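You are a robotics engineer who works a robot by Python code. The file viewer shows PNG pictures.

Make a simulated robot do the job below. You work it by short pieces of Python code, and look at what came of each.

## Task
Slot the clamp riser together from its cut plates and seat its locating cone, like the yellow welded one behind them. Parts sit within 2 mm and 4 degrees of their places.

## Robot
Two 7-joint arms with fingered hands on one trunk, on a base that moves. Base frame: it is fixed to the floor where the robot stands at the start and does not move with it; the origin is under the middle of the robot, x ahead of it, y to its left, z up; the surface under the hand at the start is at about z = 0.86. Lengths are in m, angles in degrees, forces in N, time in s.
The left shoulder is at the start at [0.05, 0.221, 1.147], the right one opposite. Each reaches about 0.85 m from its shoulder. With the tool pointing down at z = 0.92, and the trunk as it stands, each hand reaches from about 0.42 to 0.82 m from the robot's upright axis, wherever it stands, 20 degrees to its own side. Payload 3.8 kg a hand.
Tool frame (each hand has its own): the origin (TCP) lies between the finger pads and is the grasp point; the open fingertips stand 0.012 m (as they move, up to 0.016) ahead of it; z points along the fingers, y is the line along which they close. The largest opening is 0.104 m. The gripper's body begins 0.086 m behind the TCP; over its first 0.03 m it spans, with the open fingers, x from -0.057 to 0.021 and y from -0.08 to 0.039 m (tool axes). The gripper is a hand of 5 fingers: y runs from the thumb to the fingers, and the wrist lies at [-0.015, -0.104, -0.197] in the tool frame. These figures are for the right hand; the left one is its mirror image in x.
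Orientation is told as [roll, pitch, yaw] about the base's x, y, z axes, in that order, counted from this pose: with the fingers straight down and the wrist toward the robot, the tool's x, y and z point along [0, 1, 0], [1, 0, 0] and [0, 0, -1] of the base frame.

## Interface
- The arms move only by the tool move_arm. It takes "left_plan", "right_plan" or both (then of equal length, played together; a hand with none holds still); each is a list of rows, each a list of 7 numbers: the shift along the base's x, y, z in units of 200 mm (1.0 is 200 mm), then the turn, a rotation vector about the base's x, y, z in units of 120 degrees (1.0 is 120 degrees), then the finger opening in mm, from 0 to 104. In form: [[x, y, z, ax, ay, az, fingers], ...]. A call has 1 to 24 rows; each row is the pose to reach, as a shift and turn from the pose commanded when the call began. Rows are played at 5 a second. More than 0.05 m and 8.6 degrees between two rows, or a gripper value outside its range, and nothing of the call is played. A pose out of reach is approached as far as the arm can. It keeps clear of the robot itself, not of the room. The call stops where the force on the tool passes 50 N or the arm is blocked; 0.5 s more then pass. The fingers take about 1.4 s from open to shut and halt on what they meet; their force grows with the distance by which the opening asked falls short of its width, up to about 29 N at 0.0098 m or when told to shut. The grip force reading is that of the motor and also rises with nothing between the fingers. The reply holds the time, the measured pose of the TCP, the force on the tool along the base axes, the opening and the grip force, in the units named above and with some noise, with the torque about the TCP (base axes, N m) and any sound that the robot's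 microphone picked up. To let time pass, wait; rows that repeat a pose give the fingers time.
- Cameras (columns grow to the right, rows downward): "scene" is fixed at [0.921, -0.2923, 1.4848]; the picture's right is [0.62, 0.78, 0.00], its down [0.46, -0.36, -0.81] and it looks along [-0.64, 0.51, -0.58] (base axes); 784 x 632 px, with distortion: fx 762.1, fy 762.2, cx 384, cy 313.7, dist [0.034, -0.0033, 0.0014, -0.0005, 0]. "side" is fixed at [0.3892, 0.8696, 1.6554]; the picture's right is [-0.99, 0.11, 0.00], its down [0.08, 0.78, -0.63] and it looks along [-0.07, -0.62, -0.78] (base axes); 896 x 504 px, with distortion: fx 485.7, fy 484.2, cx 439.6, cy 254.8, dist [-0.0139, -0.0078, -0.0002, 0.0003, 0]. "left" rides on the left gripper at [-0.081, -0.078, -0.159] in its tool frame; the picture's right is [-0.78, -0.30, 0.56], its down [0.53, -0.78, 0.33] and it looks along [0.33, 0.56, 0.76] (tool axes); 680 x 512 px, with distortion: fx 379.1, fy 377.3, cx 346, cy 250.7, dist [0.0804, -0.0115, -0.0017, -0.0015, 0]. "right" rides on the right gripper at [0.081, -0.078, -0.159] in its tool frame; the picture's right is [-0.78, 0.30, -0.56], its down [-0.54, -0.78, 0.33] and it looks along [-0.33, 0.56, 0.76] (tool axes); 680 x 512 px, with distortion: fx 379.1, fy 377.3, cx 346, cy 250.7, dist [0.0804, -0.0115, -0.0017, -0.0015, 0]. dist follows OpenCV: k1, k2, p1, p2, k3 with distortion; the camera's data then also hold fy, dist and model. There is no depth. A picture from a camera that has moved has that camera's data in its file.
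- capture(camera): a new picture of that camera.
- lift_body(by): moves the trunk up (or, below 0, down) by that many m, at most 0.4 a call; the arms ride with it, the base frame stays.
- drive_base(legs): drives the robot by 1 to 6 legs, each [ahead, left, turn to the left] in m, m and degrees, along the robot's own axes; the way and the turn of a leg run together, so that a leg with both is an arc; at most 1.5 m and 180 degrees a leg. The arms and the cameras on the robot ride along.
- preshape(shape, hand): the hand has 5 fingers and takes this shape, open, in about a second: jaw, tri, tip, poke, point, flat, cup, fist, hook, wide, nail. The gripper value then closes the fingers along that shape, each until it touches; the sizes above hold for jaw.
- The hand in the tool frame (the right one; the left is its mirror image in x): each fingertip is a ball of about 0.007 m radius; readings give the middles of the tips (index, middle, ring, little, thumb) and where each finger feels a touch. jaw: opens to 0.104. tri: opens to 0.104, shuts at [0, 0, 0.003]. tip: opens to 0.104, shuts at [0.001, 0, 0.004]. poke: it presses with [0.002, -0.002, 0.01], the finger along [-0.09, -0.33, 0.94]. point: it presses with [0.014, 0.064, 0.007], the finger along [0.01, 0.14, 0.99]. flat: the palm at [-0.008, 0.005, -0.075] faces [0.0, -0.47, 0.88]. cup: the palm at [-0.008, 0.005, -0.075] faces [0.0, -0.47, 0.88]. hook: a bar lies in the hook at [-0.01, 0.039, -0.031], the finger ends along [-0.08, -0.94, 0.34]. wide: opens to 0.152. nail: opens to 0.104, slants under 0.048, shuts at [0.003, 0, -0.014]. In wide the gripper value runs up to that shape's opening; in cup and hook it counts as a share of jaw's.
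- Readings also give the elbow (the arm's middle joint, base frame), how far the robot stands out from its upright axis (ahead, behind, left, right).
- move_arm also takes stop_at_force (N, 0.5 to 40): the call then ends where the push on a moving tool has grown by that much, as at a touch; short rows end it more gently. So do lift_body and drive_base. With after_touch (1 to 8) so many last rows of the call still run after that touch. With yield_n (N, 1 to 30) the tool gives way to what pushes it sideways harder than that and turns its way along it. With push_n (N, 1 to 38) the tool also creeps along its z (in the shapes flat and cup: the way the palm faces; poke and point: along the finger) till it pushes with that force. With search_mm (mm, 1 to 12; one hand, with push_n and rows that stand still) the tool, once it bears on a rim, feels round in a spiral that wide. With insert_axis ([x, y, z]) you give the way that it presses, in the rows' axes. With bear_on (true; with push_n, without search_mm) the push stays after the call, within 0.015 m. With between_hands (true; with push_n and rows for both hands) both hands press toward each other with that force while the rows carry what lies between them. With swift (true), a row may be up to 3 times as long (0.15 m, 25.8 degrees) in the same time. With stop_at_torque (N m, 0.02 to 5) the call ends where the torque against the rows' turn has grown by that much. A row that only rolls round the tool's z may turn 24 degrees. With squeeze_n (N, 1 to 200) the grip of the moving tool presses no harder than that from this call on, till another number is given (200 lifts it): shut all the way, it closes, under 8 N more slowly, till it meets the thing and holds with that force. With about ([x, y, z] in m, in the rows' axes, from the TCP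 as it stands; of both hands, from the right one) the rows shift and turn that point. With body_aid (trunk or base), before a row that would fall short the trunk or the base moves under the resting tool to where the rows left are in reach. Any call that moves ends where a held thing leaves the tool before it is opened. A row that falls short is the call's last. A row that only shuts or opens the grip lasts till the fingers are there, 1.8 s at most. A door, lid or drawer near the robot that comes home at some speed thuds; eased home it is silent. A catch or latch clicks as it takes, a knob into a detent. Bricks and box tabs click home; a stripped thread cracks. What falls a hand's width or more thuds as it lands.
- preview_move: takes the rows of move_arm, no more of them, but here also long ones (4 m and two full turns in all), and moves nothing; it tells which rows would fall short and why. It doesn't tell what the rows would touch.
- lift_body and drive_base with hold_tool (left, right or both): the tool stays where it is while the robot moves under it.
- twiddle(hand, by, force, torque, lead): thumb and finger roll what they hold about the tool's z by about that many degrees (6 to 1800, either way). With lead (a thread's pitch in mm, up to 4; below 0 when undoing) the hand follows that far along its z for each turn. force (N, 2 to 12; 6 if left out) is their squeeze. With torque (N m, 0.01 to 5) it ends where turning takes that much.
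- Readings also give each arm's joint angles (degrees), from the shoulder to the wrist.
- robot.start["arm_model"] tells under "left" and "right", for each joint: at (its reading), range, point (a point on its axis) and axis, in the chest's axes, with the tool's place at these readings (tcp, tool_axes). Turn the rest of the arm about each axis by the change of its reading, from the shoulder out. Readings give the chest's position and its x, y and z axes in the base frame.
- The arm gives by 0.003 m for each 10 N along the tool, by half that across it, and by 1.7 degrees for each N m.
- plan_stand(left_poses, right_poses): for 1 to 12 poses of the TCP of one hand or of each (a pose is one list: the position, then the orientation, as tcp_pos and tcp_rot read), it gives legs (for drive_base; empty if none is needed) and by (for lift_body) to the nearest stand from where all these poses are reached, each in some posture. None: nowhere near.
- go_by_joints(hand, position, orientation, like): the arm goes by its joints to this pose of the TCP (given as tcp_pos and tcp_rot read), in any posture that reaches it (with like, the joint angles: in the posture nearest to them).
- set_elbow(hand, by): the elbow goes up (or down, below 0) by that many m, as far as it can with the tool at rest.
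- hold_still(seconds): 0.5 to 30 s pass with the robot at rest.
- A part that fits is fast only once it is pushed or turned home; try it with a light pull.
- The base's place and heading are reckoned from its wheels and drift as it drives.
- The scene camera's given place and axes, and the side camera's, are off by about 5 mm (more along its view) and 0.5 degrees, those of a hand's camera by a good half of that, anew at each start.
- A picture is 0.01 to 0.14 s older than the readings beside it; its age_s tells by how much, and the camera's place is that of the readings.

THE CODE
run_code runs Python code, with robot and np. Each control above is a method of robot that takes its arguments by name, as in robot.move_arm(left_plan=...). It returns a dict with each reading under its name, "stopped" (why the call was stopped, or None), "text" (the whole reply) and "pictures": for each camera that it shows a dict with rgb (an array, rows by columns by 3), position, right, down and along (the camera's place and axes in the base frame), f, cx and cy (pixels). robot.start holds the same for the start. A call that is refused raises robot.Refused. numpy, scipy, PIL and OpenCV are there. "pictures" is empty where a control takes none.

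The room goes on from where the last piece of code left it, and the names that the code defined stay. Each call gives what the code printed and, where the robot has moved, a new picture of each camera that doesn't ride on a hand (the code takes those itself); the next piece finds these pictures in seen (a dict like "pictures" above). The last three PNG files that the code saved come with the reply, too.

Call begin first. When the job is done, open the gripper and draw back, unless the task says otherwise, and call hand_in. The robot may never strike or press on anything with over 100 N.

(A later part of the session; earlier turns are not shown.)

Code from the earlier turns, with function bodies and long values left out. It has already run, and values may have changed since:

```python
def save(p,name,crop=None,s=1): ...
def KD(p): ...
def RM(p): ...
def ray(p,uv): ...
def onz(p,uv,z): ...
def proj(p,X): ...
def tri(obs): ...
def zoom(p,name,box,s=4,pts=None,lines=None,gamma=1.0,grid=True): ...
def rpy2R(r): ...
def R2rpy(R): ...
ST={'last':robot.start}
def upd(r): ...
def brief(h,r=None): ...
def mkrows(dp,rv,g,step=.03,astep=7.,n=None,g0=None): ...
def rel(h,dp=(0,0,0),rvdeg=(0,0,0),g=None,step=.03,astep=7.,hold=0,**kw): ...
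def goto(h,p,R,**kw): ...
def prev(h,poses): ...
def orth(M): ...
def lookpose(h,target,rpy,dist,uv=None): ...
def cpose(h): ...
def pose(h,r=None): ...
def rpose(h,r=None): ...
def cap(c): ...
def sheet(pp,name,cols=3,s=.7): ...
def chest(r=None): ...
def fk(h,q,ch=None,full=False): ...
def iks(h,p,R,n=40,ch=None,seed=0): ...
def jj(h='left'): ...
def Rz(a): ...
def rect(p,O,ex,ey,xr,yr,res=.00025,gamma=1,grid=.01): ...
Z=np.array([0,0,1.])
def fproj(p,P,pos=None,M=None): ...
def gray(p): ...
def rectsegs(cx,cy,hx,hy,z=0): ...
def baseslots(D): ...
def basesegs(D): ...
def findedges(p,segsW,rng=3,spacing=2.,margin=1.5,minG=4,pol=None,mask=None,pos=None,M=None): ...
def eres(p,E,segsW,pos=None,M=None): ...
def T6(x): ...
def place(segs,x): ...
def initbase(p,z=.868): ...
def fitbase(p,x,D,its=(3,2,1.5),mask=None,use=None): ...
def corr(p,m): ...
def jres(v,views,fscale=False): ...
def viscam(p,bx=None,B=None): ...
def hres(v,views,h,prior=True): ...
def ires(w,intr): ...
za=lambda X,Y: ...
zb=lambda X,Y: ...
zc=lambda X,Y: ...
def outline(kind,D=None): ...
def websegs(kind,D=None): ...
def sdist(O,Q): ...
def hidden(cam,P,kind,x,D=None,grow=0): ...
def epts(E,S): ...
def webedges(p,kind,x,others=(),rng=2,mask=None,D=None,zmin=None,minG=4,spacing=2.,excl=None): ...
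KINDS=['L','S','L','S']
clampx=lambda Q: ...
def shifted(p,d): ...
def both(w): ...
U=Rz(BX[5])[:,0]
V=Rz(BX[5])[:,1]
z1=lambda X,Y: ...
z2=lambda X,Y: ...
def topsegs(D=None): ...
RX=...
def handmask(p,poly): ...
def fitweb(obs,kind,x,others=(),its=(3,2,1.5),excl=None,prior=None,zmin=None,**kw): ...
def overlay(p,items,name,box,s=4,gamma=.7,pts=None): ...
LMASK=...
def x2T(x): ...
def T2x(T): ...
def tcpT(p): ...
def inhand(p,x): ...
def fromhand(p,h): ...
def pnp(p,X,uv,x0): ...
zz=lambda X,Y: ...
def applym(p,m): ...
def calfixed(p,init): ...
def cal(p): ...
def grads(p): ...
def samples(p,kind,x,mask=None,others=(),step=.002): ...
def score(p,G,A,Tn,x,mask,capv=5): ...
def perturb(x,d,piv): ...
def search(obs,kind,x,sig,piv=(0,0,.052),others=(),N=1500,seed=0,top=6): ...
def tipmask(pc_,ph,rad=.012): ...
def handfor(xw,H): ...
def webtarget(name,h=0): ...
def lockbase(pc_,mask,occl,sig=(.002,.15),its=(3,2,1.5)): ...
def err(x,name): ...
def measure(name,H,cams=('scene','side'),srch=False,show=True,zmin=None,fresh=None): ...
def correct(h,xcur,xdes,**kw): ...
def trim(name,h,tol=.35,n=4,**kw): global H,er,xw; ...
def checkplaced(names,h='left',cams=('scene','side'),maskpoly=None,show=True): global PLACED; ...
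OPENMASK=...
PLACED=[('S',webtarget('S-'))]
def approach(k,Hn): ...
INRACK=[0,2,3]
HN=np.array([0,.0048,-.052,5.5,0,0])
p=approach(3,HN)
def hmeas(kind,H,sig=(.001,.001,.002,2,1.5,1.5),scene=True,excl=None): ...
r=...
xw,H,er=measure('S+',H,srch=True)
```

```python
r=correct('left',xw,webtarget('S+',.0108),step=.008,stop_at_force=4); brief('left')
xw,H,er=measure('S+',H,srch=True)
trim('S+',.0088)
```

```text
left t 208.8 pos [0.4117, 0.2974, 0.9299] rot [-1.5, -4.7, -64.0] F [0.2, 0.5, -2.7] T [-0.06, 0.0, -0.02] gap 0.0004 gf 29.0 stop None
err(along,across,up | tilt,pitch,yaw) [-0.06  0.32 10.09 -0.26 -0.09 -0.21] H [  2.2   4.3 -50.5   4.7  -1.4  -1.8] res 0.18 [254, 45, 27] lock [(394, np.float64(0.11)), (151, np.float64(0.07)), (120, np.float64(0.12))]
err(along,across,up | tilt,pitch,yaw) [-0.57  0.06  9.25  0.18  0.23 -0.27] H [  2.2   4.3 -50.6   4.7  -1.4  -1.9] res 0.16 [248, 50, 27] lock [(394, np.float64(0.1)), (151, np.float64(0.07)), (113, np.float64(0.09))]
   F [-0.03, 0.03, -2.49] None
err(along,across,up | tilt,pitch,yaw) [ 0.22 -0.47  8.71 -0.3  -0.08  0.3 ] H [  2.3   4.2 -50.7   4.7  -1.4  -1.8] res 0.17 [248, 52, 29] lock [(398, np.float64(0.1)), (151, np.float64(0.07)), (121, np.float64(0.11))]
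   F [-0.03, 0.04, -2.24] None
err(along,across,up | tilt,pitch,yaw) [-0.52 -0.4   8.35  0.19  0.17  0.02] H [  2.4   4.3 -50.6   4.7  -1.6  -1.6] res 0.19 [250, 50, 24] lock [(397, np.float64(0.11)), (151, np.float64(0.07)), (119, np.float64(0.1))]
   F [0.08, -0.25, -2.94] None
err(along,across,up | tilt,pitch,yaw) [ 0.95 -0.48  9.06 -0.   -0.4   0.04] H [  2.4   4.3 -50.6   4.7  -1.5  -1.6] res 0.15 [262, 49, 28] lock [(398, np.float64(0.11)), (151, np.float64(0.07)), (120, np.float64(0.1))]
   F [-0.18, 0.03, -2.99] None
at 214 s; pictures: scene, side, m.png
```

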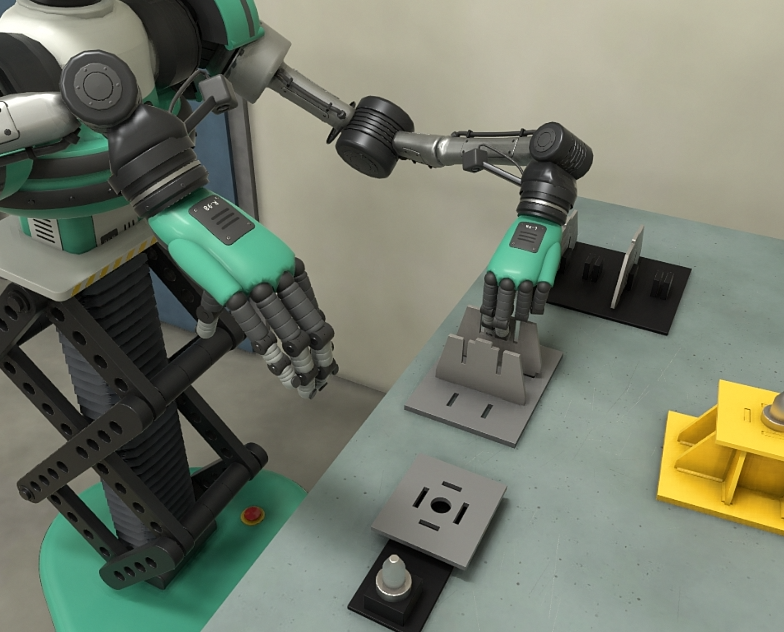

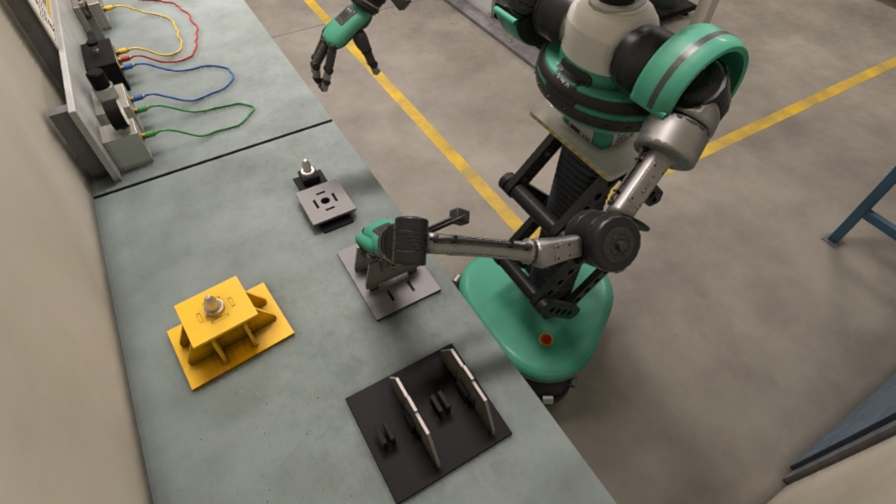

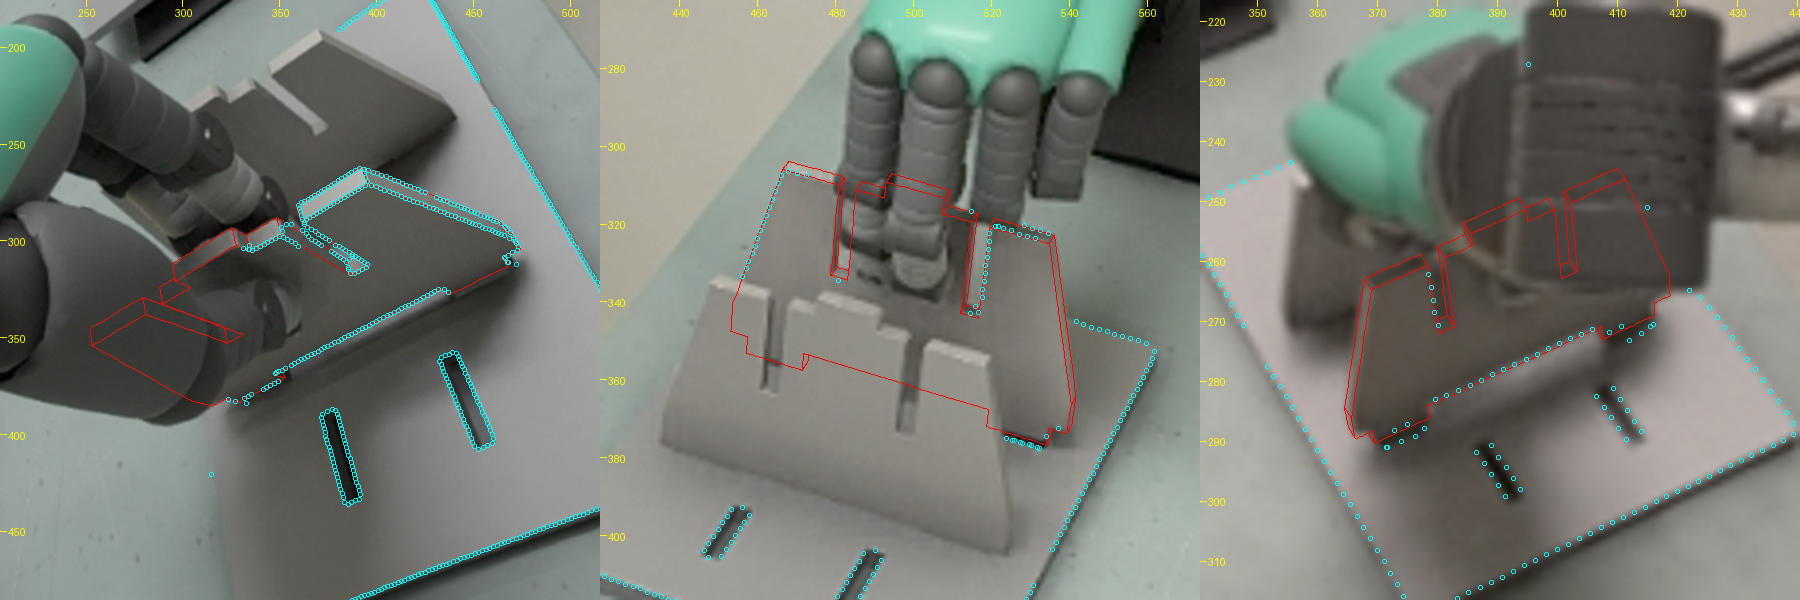

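```python
def partial(name,h,gain=.6,**kw):
    e=err(xw,name); d=e*(1-gain); d[2]=h; d[3:]=e[3:]*.5
    return correct('left',xw,T2x(x2T(webtarget(name))@x2T(d)),**kw)
r=partial('S+',.0075,gain=.7,step=.002,stop_at_force=3)
xw,H,er=measure('S+',H,show=False)
r=partial('S+',.0035,gain=.5,step=.001,stop_at_force=4); brief('left')
xw,H,er=measure('S+',H); print(ST['last'].get('left_mean force'))
```

```text
err(along,across,up | tilt,pitch,yaw) [-0.8   0.62  7.22  0.37  0.13 -2.95] H [  1.7   4.9 -50.8   5.2  -0.7  -4.5] res 0.18 [241, 43, 15] lock [(409, np.float64(0.1)), (151, np.float64(0.07)), (119, np.float64(0.11))]
STOPPED stopped in row 4 (left hand): the force on the tool changed by as much as was asked; the commanded pose now lies on the row's line, as far along as the tool got
left t 216.4 pos [0.4104, 0.2973, 0.926] rot [-1.6, -4.5, -62.8] F [1.5, 1.1, -0.5] T [0.01, -0.01, -0.01] gap 0.0 gf 28.9 stop stopped in row 4 (left hand): the force on the tool changed by as much as was asked; the commanded pose now lies on the row's line, as far along as the tool got
err(along,across,up | tilt,pitch,yaw) [-0.55  1.52  6.54  0.8   0.4  -1.68] H [  1.5   5.3 -50.6   5.5  -0.8  -4.3] res 0.2 [250, 46, 12] lock [(398, np.float64(0.1)), (151, np.float64(0.07)), (117, np.float64(0.09))]
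[1.06, -0.18, -1.09]
at 217 s; pictures: scene, side, m.png
```

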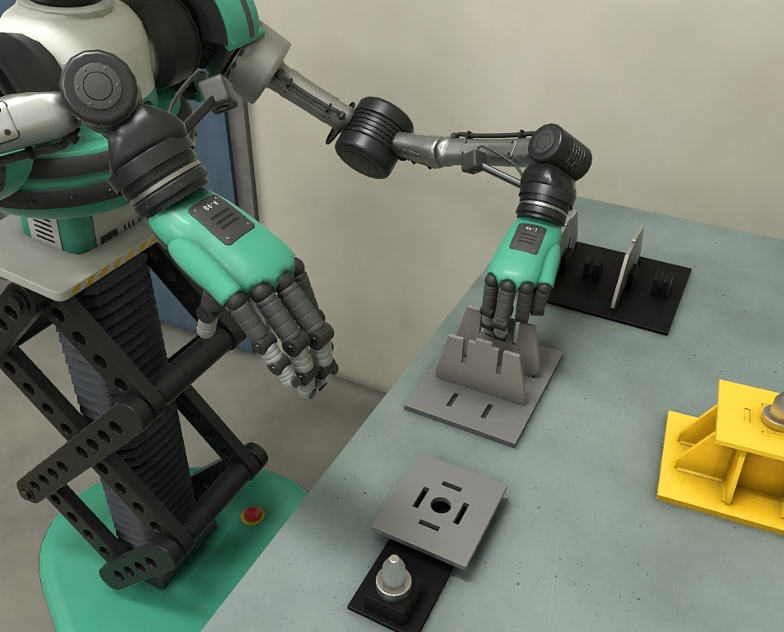

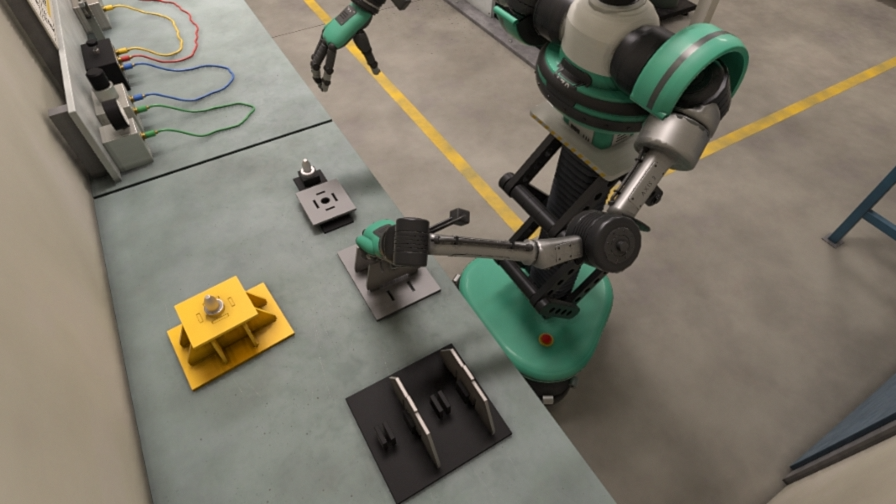

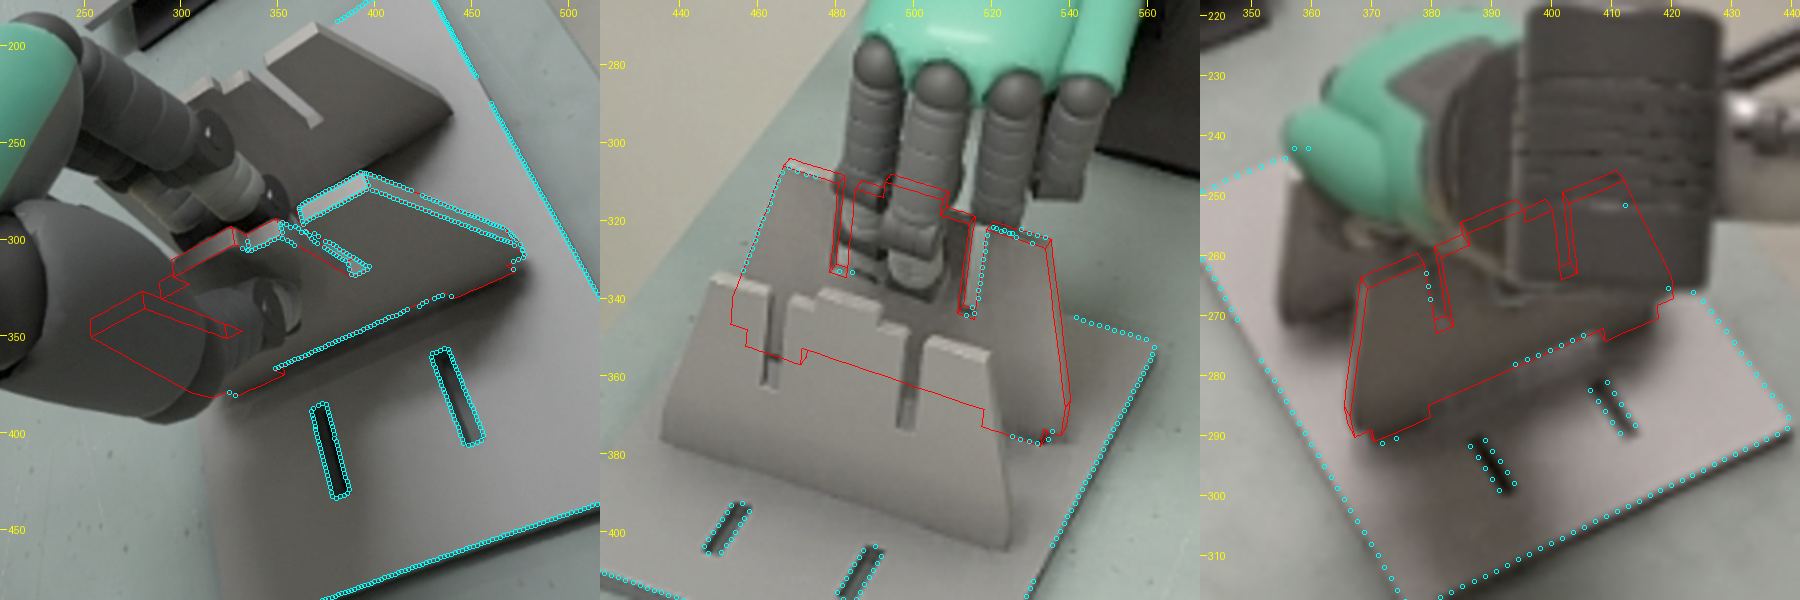

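```python
def partial(name,h,gain=.6,**kw):
    e=err(xw,name); d=e.copy(); d[2]=h
    for i,n in ((0,.0005),(1,.0005),(3,.3),(4,.3),(5,.25)): d[i]=np.sign(e[i])*min(abs(e[i]),n)*(1-gain)
    return correct('left',xw,T2x(x2T(webtarget(name))@x2T(d)),**kw)
def tabs_off(name):
    e=err(xw,name); L=.042 if name[0]=='S' else .059
    P=place([[-L,0,-.007],[L,0,-.007]],e); return np.abs(P[:,1]).max()*1e3,abs(P[:,0].mean())*1e3
def insert(name,hover=.0082,n=6,tol=.55,deep=.003):
    global xw,H,er
    for i in range(n):
        a,b=tabs_off(name)
        if a<tol and b<tol:
            r=partial(name,deep,gain=.4,step=.001,stop_at_force=4)
        else:
            r=partial(name,hover,gain=.4,step=.002)
        xw,H,er=measure(name,H,srch=False); print('   tabs',np.round(tabs_off(name),2),'F',ST['last'].get('left_mean force'))
        if er[2]<hover-.003: print('entered'); return True
    return False
r=rel('left',[0,0,.002]); xw,H,er=measure('S+',H,show=False)
insert('S+')
```

```text
err(along,across,up | tilt,pitch,yaw) [-0.55  3.15  7.84  2.26  0.3  -3.5 ] H [  1.6   6.5 -50.8   7.1  -0.8  -6.1] res 0.2 [266, 52, 23] lock [(394, np.float64(0.1)), (151, np.float64(0.06)), (117, np.float64(0.09))]
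err(along,across,up | tilt,pitch,yaw) [ 0.85 -0.49  8.7  -0.16  0.09  2.89] H [  2.3   6.5 -50.5   6.8  -1.1  -3.2] res 0.17 [266, 53, 32] lock [(416, np.float64(0.11)), (150, np.float64(0.07)), (117, np.float64(0.09))]
   tabs [2.63 0.84] F [-0.33, -0.31, -2.89]
err(along,across,up | tilt,pitch,yaw) [-0.06 -0.18  7.23 -0.28 -0.03  0.51] H [  2.4   6.4 -50.6   6.7  -1.2  -3.1] res 0.15 [231, 42, 14] lock [(403, np.float64(0.09)), (151, np.float64(0.07)), (116, np.float64(0.1))]
   tabs [0.59 0.06] F [-0.07, 0.01, -2.95]
err(along,across,up | tilt,pitch,yaw) [-0.32 -0.92  8.31 -0.16  0.03  0.49] H [  2.3   6.3 -50.7   6.9  -1.2  -2.6] res 0.16 [274, 50, 25] lock [(391, np.float64(0.1)), (151, np.float64(0.07)), (119, np.float64(0.1))]
   tabs [1.3  0.32] F [-0.11, -0.1, -2.5]
err(along,across,up | tilt,pitch,yaw) [-0.06  0.66  8.55  0.29  0.28  0.05] H [  2.3   6.4 -50.6   6.9  -1.2  -2.5] res 0.2 [276, 51, 23] lock [(394, np.float64(0.1)), (151, np.float64(0.07)), (111, np.float64(0.09))]
   tabs [0.73 0.09] F [-0.1, -0.04, -2.46]
err(along,across,up | tilt,pitch,yaw) [-0.52  0.44  8.42 -0.16  0.1   0.06] H [  2.3   6.4 -50.7   6.9  -1.2  -2.5] res 0.17 [277, 51, 23] lock [(396, np.float64(0.09)), (151, np.float64(0.06)), (115, np.float64(0.09))]
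   tabs [0.46 0.53] F [-0.04, 0.28, -2.69]
err(along,across,up | tilt,pitch,yaw) [ 0.02 -0.27  3.43  0.46 -0.09  0.46] H [  1.9   7.  -50.6   7.4  -1.5  -2.1] res 0.16 [247, 47, 17] lock [(395, np.float64(0.09)), (151, np.float64(0.07)), (113, np.float64(0.09))]
   tabs [0.55 0.03] F [-0.19, 0.08, -2.69]
entered
at 226 s; pictures: scene, side, m.png
```

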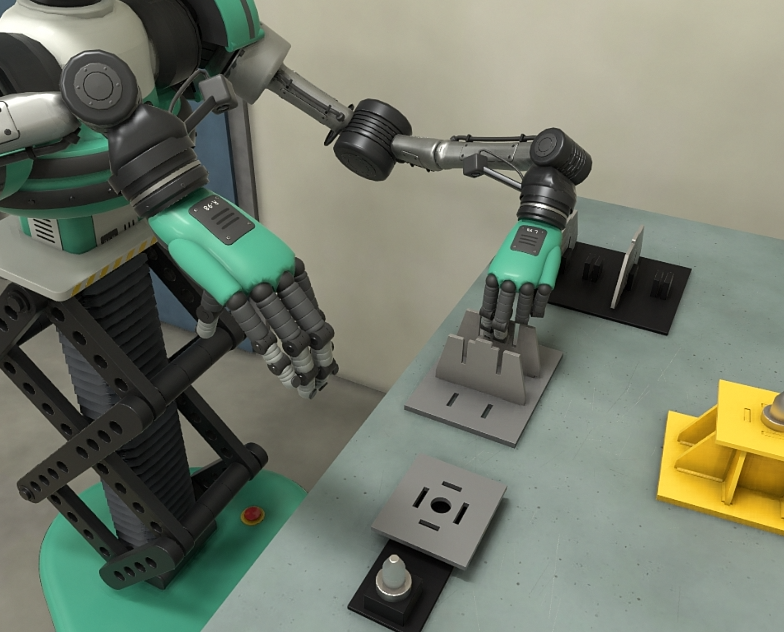

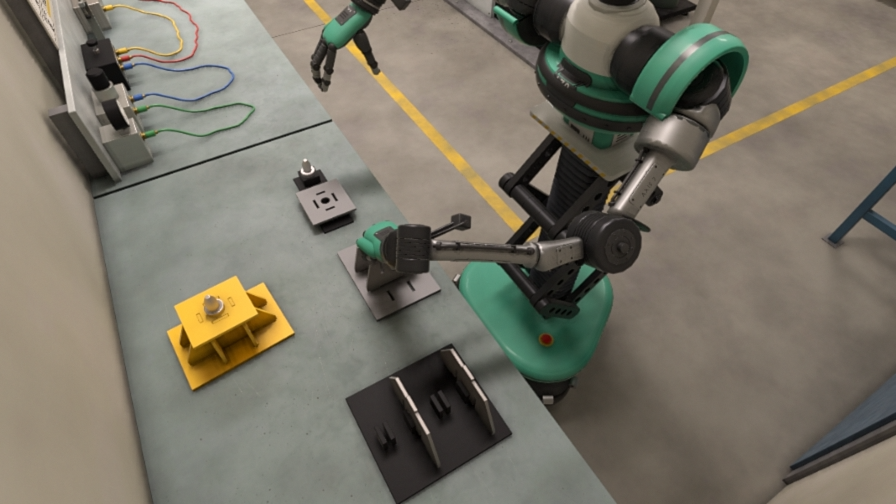

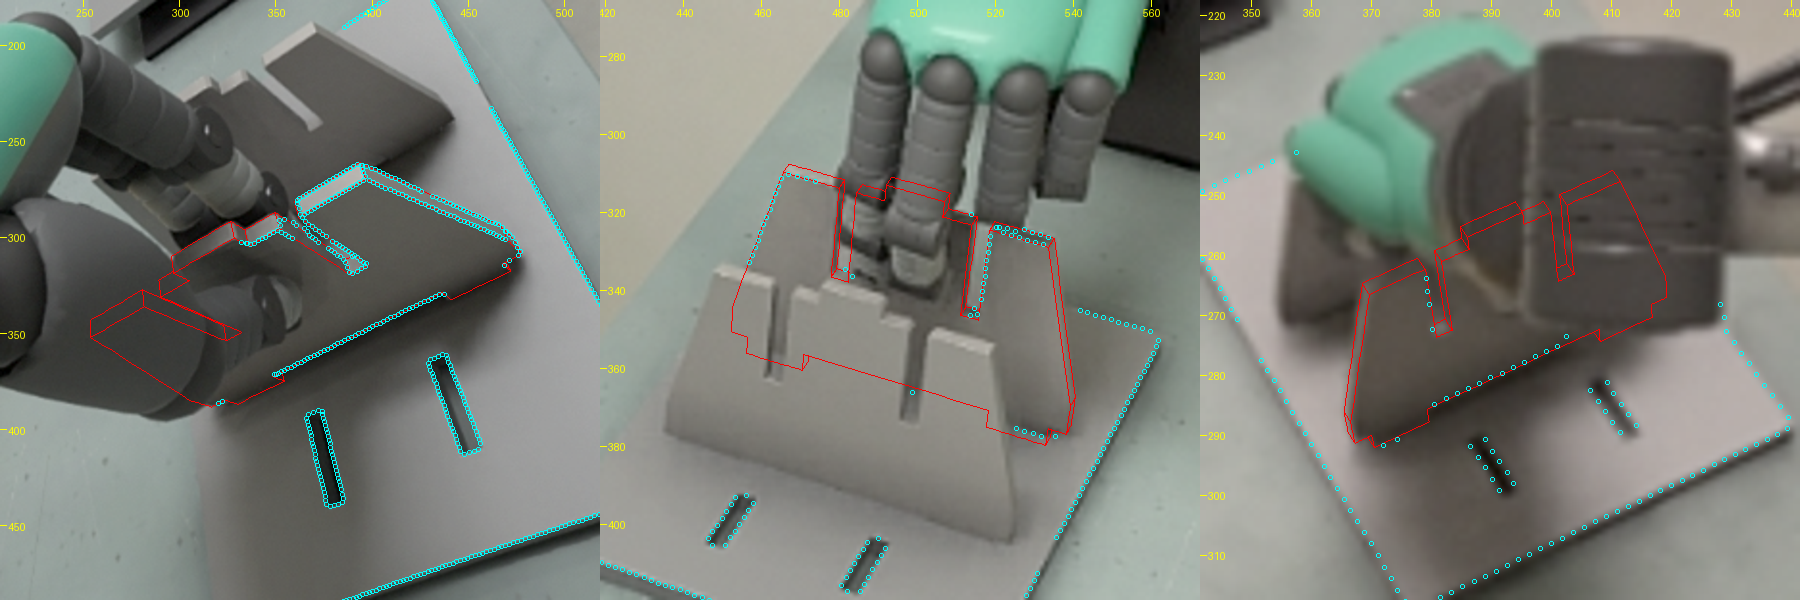

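```python
r=rel('left',[0,0,-.006],step=.001,stop_at_force=6); brief('left')
xw,H,er=measure('S+',H,show=False); print(ST['last'].get('left_mean force'))
if er[2]<.001:
    r=rel('left',[0,0,.001],step=.001)
    r=rel('left',g=20,hold=2); brief('left')
    r=rel('left',[0,0,.06],step=.01,stop_at_force=4); brief('left')
    PLACED.append(('S',webtarget('S+')))
    checkplaced(['S-','S+'])
```

```text
STOPPED stopped in row 6 (left hand): the force on the tool changed by as much as was asked; the commanded pose now lies on the row's line, as far along as the tool got
left t 228.3 pos [0.4113, 0.2959, 0.9186] rot [-1.8, -6.8, -63.0] F [0.8, -0.5, -1.4] T [0.01, 0.01, -0.04] gap 0.0 gf 28.9 stop stopped in row 6 (left hand): the force on the tool changed by as much as was asked; the commanded pose now lies on the row's line, as far along as the tool got
err(along,across,up | tilt,pitch,yaw) [-0.05 -0.31 -0.14 -0.48 -0.27  0.64] H [  2.2   6.2 -50.6   6.5  -1.7  -1.9] res 0.16 [189, 37, 5] lock [(401, np.float64(0.1)), (152, np.float64(0.07)), (114, np.float64(0.09))]
[-0.23, 0.13, -0.62]
left t 230.9 pos [0.4111, 0.296, 0.9196] rot [-1.8, -6.8, -63.0] F [-0.6, -0.6, 0.1] T [0.01, -0.01, 0.02] gap 0.0216 gf 0.1 stop None
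left t 234.1 pos [0.4113, 0.2951, 0.9804] rot [-1.8, -6.8, -63.0] F [0.2, 0.4, 0.4] T [-0.01, -0.01, 0.03] gap 0.0216 gf 0.1 stop None
S- [ 0.21 -0.9   0.13 -0.64 -0.3   0.34] 0.17 [172, 101, 6]
S+ [ 0.21 -0.47 -0.11 -0.23 -0.33  0.37] 0.17 [175, 66, 16]
lock [(array([ 0.83,  0.51, -0.54,  0.02,  0.01,  0.15]), 354), (array([-0.08, -0.25, -0.04,  0.01,  0.01,  0.19]), 142), (array([-0.05, -0.17, -0.5 ,  0.01, -0.  , -0.  ]), 115)]
at 235 s; pictures: scene, side, m.png
```

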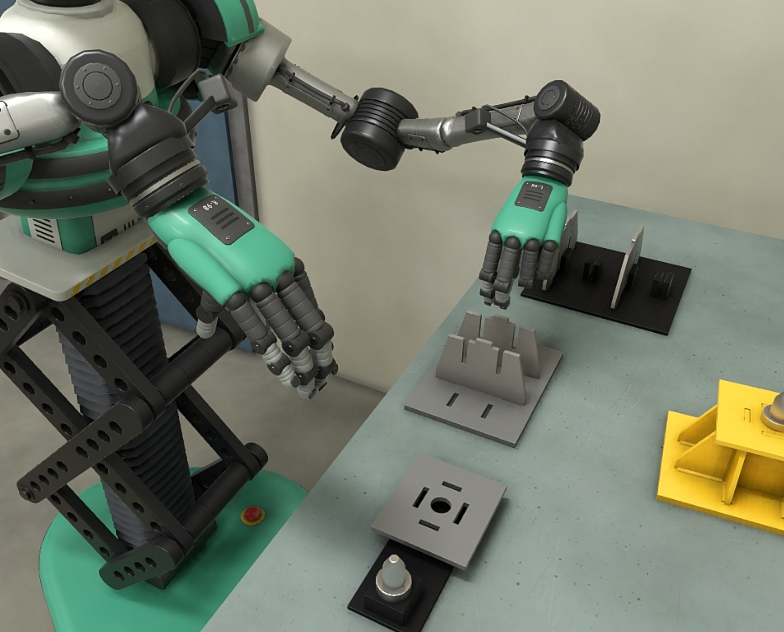

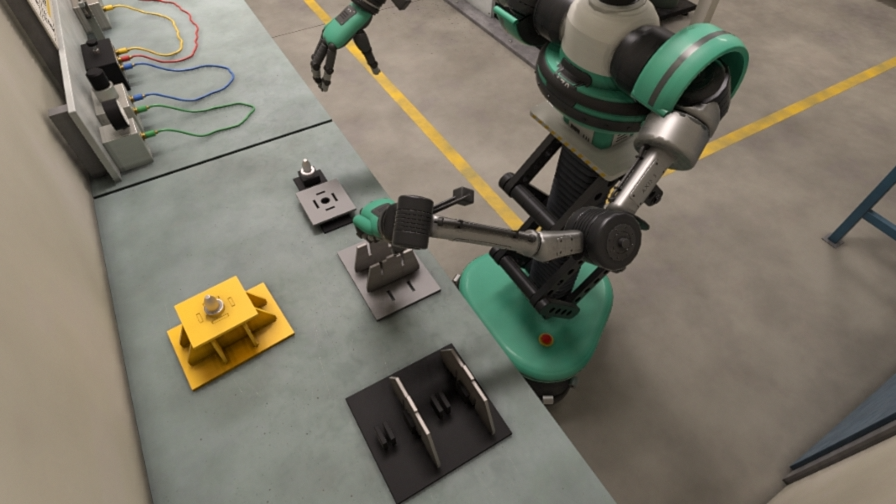

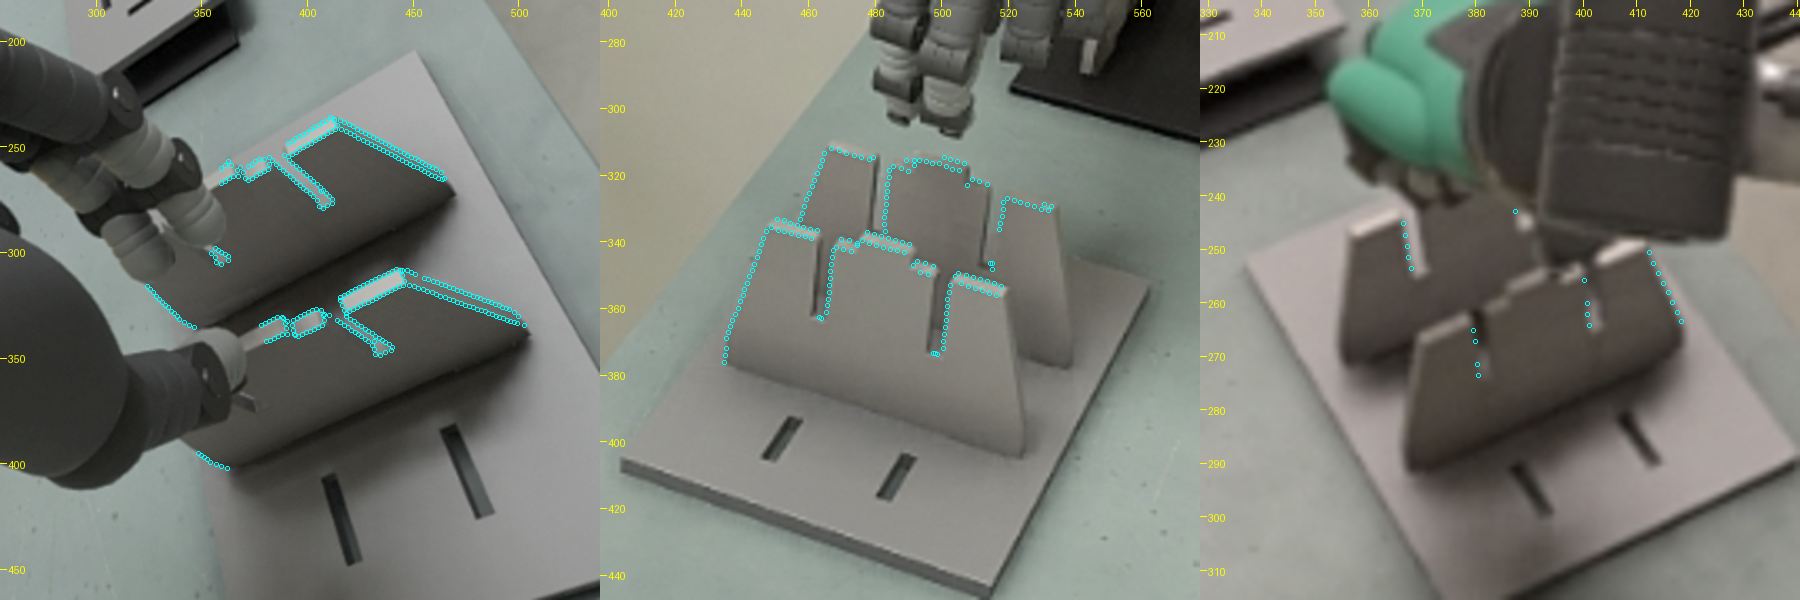

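```python
INRACK=[0,2]
r=rel('left',[0,0,.04])
r=goto('left',[.41,.45,1.03],[0,-3,10]); jj()
HN=np.array([0,.0045,-.053,5.0,0,0])
p=approach(2,HN)
r=rel('left',g=0,hold=2); brief('left'); print(r.get('left_touch'))
H=hmeas('L',HN,excl=clampx)
r=rel('left',[0,0,.028],step=.006); brief('left')
H=hmeas('L',H)
if not r['stopped']:
    r=rel('left',[0,0,.08],step=.015); brief('left')
    H=hmeas('L',H)
```

```text
[56.2, 32.8, -25.4, 89.3, 43.3, -84.1, 9.0] [0.0121, 0.4235, 1.0575] [-0.0647, -0.0164, 1.1987] None
[53.4, 37.2, -20.8, 74.4, 39.7, -71.1, 5.9] [-0.0132, 0.4349, 1.0542] [-0.0647, -0.0166, 1.1987] None
rack fit [ 0.0176 -1.1544  0.4651] [ 0.2301 -0.1164 -0.0981] 0.07865676201388394
left t 242.8 pos [0.3925, 0.5874, 0.9261] rot [-0.3, -5.2, 24.3] F [0.3, 0.6, 0.4] T [0.0, -0.01, 0.02] gap 0.0273 gf 0.1 stop None
at grip [ 0.5152  1.9934 -1.3316]
left t 246.2 pos [0.3928, 0.5879, 0.926] rot [-0.3, -5.3, 24.3] F [0.9, 2.2, 0.7] T [0.05, -0.07, 0.04] gap 0.0001 gf 29.7 stop None
[[-0.0089, 0.0004, 0.0042], [0.008, 0.001, 0.0041], None, None, [0.0007, -0.0041, 0.0013]]
t 246.7 H [ -2.3   4.4 -52.2   3.3  -0.2  -0.4] 0.1 [2279, 2253, 2221, 2208] F [1.22, 1.81, -0.38] [[-9.2, 4.8, 4.1], [8.1, 5.2, 4.1], [0.0, -9.3, 2.5]]
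left t 248.0 pos [0.3927, 0.5882, 0.9543] rot [-0.3, -5.2, 24.3] F [-0.8, 0.3, -3.8] T [0.02, 0.02, 0.01] gap 0.0001 gf 29.6 stop None
t 248.5 H [ -2.5   7.1 -51.7   5.9  -0.3  -0.1] 0.08 [2454, 2448, 2439, 2420] F [-0.53, 0.25, -4.15] [[-8.9, 3.0, 4.1], [7.9, 3.6, 3.5], [-1.2, -8.9, 1.3]]
left t 250.1 pos [0.3917, 0.5872, 1.0344] rot [-0.3, -5.2, 24.3] F [-0.7, -0.6, -3.8] T [0.03, 0.0, -0.02] gap 0.0001 gf 29.4 stop None
t 250.6 H [ -2.6   7.4 -51.1   5.8  -0.4  -0. ] 0.14 [2381, 2362, 2357, 2354] F [-0.17, -0.18, -3.63] [[-8.9, 3.0, 4.1], [7.9, 3.6, 3.5], [-1.2, -8.9, 1.3]]
at 251 s; pictures: scene, side, h.png
```

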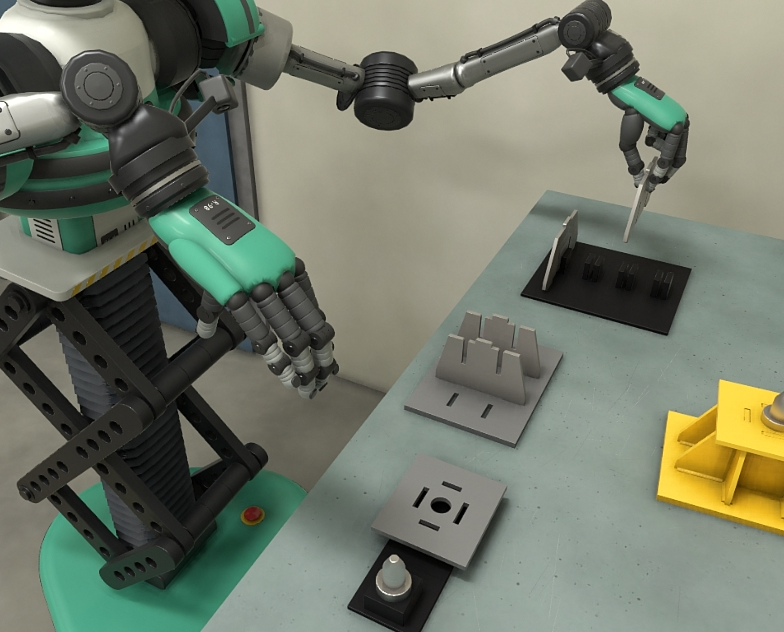

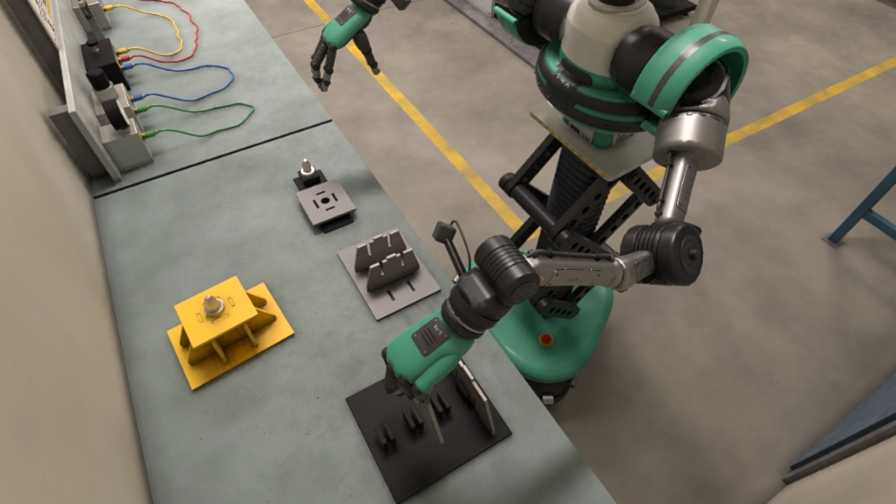

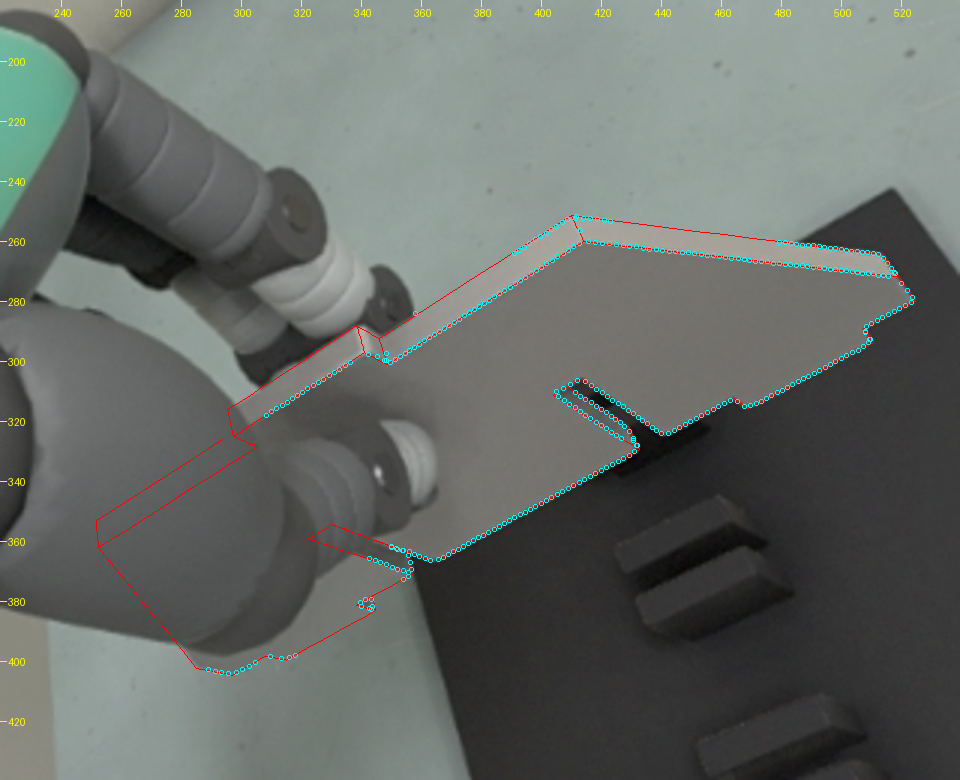

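```python
r=goto('left',*handfor(webtarget('L-',.112),H),step=.025,astep=5); brief('left'); jj()
if not r['stopped']: r=goto('left',*handfor(webtarget('L-',.084),H),step=.012,stop_at_force=4); brief('left'); jj()
xw,H,er=measure('L-',H,srch=True)
```

```text
left t 253.6 pos [0.4055, 0.2645, 1.034] rot [-0.6, -5.7, 24.1] F [-0.2, -0.1, -2.9] T [-0.03, 0.01, -0.01] gap 0.0001 gf 29.0 stop None
[54.3, 19.1, -40.1, 109.5, 19.6, -100.8, 44.3] [0.0565, 0.3692, 1.0283] [-0.0634, -0.0161, 1.1999] None
left t 255.2 pos [0.4051, 0.2678, 1.0037] rot [-0.4, -6.0, 24.5] F [0.7, 0.2, -4.1] T [0.01, 0.01, -0.03] gap 0.0001 gf 29.1 stop None
[50.7, 20.5, -41.3, 109.7, 17.3, -97.2, 45.2] [0.0404, 0.3657, 1.0167] [-0.0635, -0.0159, 1.1999] None
err(along,across,up | tilt,pitch,yaw) [ 2.42 -1.32 82.79  0.07 -0.61  1.14] H [ -1.9   7.3 -52.3   6.2  -1.    0.8] res 0.13 [283, 145, 51] lock [(320, np.float64(0.04)), (134, np.float64(0.08)), (115, np.float64(0.09))]
at 256 s; pictures: scene, side, m.png
```

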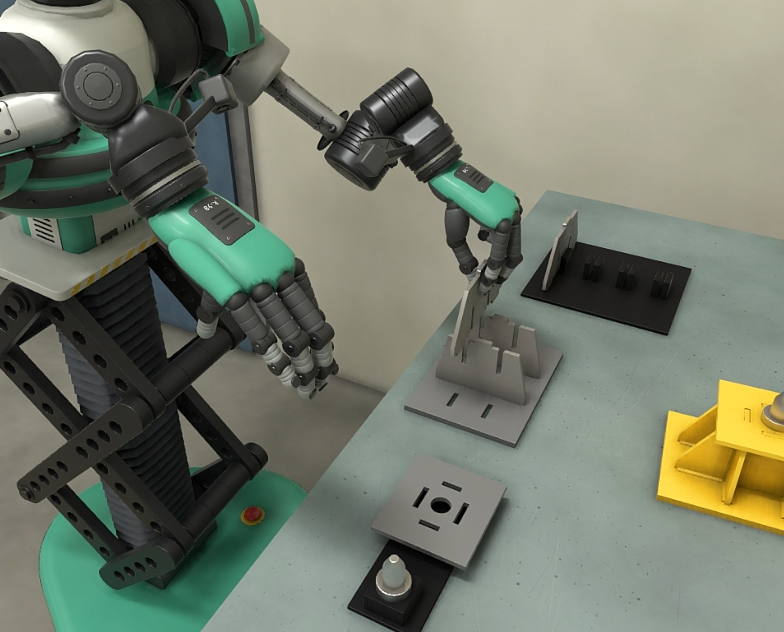

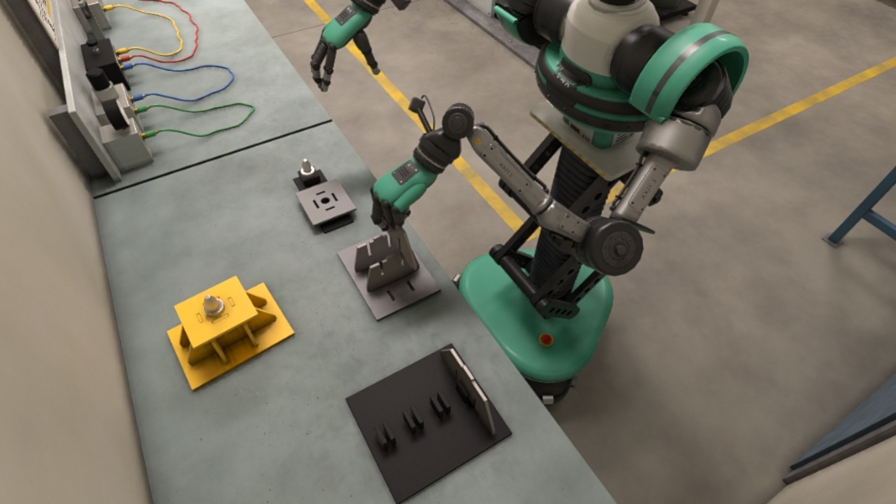

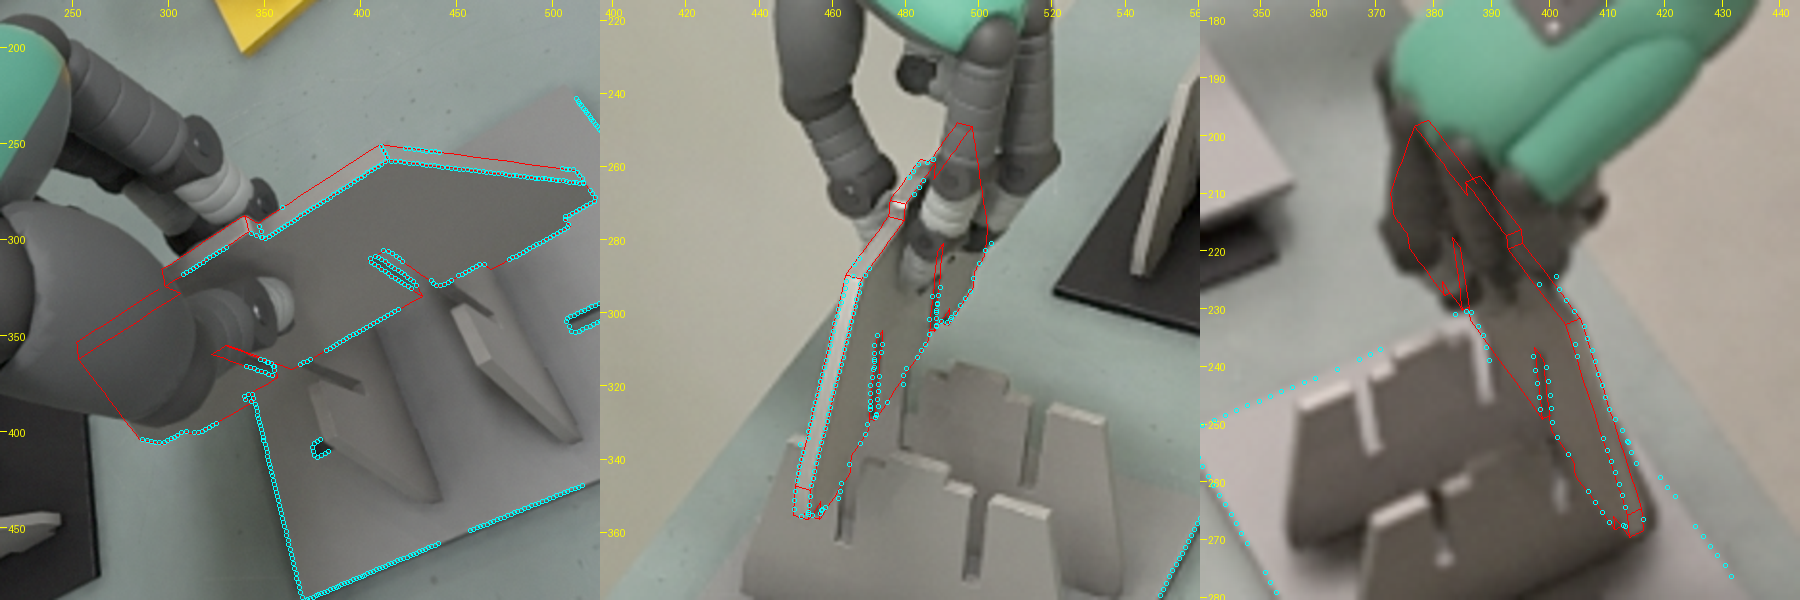

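```python
def cross_off(name,z=0):
    e=err(xw,name); P=place([[-.028,0,z],[.028,0,z]],e); return np.abs(P[:,1]).max()*1e3,abs(P[:,0].mean())*1e3
def enter(name,hover,deep,off,n=6,tol=.55,F=3):
    global xw,H,er
    for i in range(n):
        a,b=off()
        if a<tol and b<tol and er[2]<hover+.003: r=partial(name,deep,gain=.4,step=.0015,stop_at_force=F)
        else: r=partial(name,hover,gain=.4,step=.003,stop_at_force=F)
        xw,H,er=measure(name,H,srch=False); print('   off',np.round(off(),2),'F',ST['last'].get('left_mean force'))
        if er[2]<deep+.0015: print('entered'); return True
    return False
enter('L-',.0725,.064,lambda:cross_off('L-'),tol=.7)
```

```text
err(along,across,up | tilt,pitch,yaw) [ 1.44 -0.21 72.54 -0.37 -0.61 -1.19] H [ -1.7   7.5 -52.4   5.9  -1.2  -0.5] res 0.14 [312, 142, 48] lock [(319, np.float64(0.05)), (134, np.float64(0.07)), (116, np.float64(0.1))]
   off [0.79 1.44] F [0.09, -0.65, -3.95]
err(along,across,up | tilt,pitch,yaw) [ 0.36 -0.31 72.65 -0.06 -0.12 -0.17] H [ -1.7   7.4 -52.4   5.7  -1.3  -0.6] res 0.14 [305, 145, 50] lock [(317, np.float64(0.04)), (134, np.float64(0.08)), (117, np.float64(0.1))]
   off [0.4  0.36] F [0.01, 0.4, -4.03]
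err(along,across,up | tilt,pitch,yaw) [-0.17 -0.15 63.81 -0.08 -0.12 -0.18] H [ -1.7   7.3 -52.4   5.6  -1.3  -0.6] res 0.13 [293, 131, 52] lock [(319, np.float64(0.05)), (134, np.float64(0.08)), (115, np.float64(0.1))]
   off [0.23 0.17] F [0.23, -0.17, -3.58]
entered
at 261 s; pictures: scene, side, m.png
```

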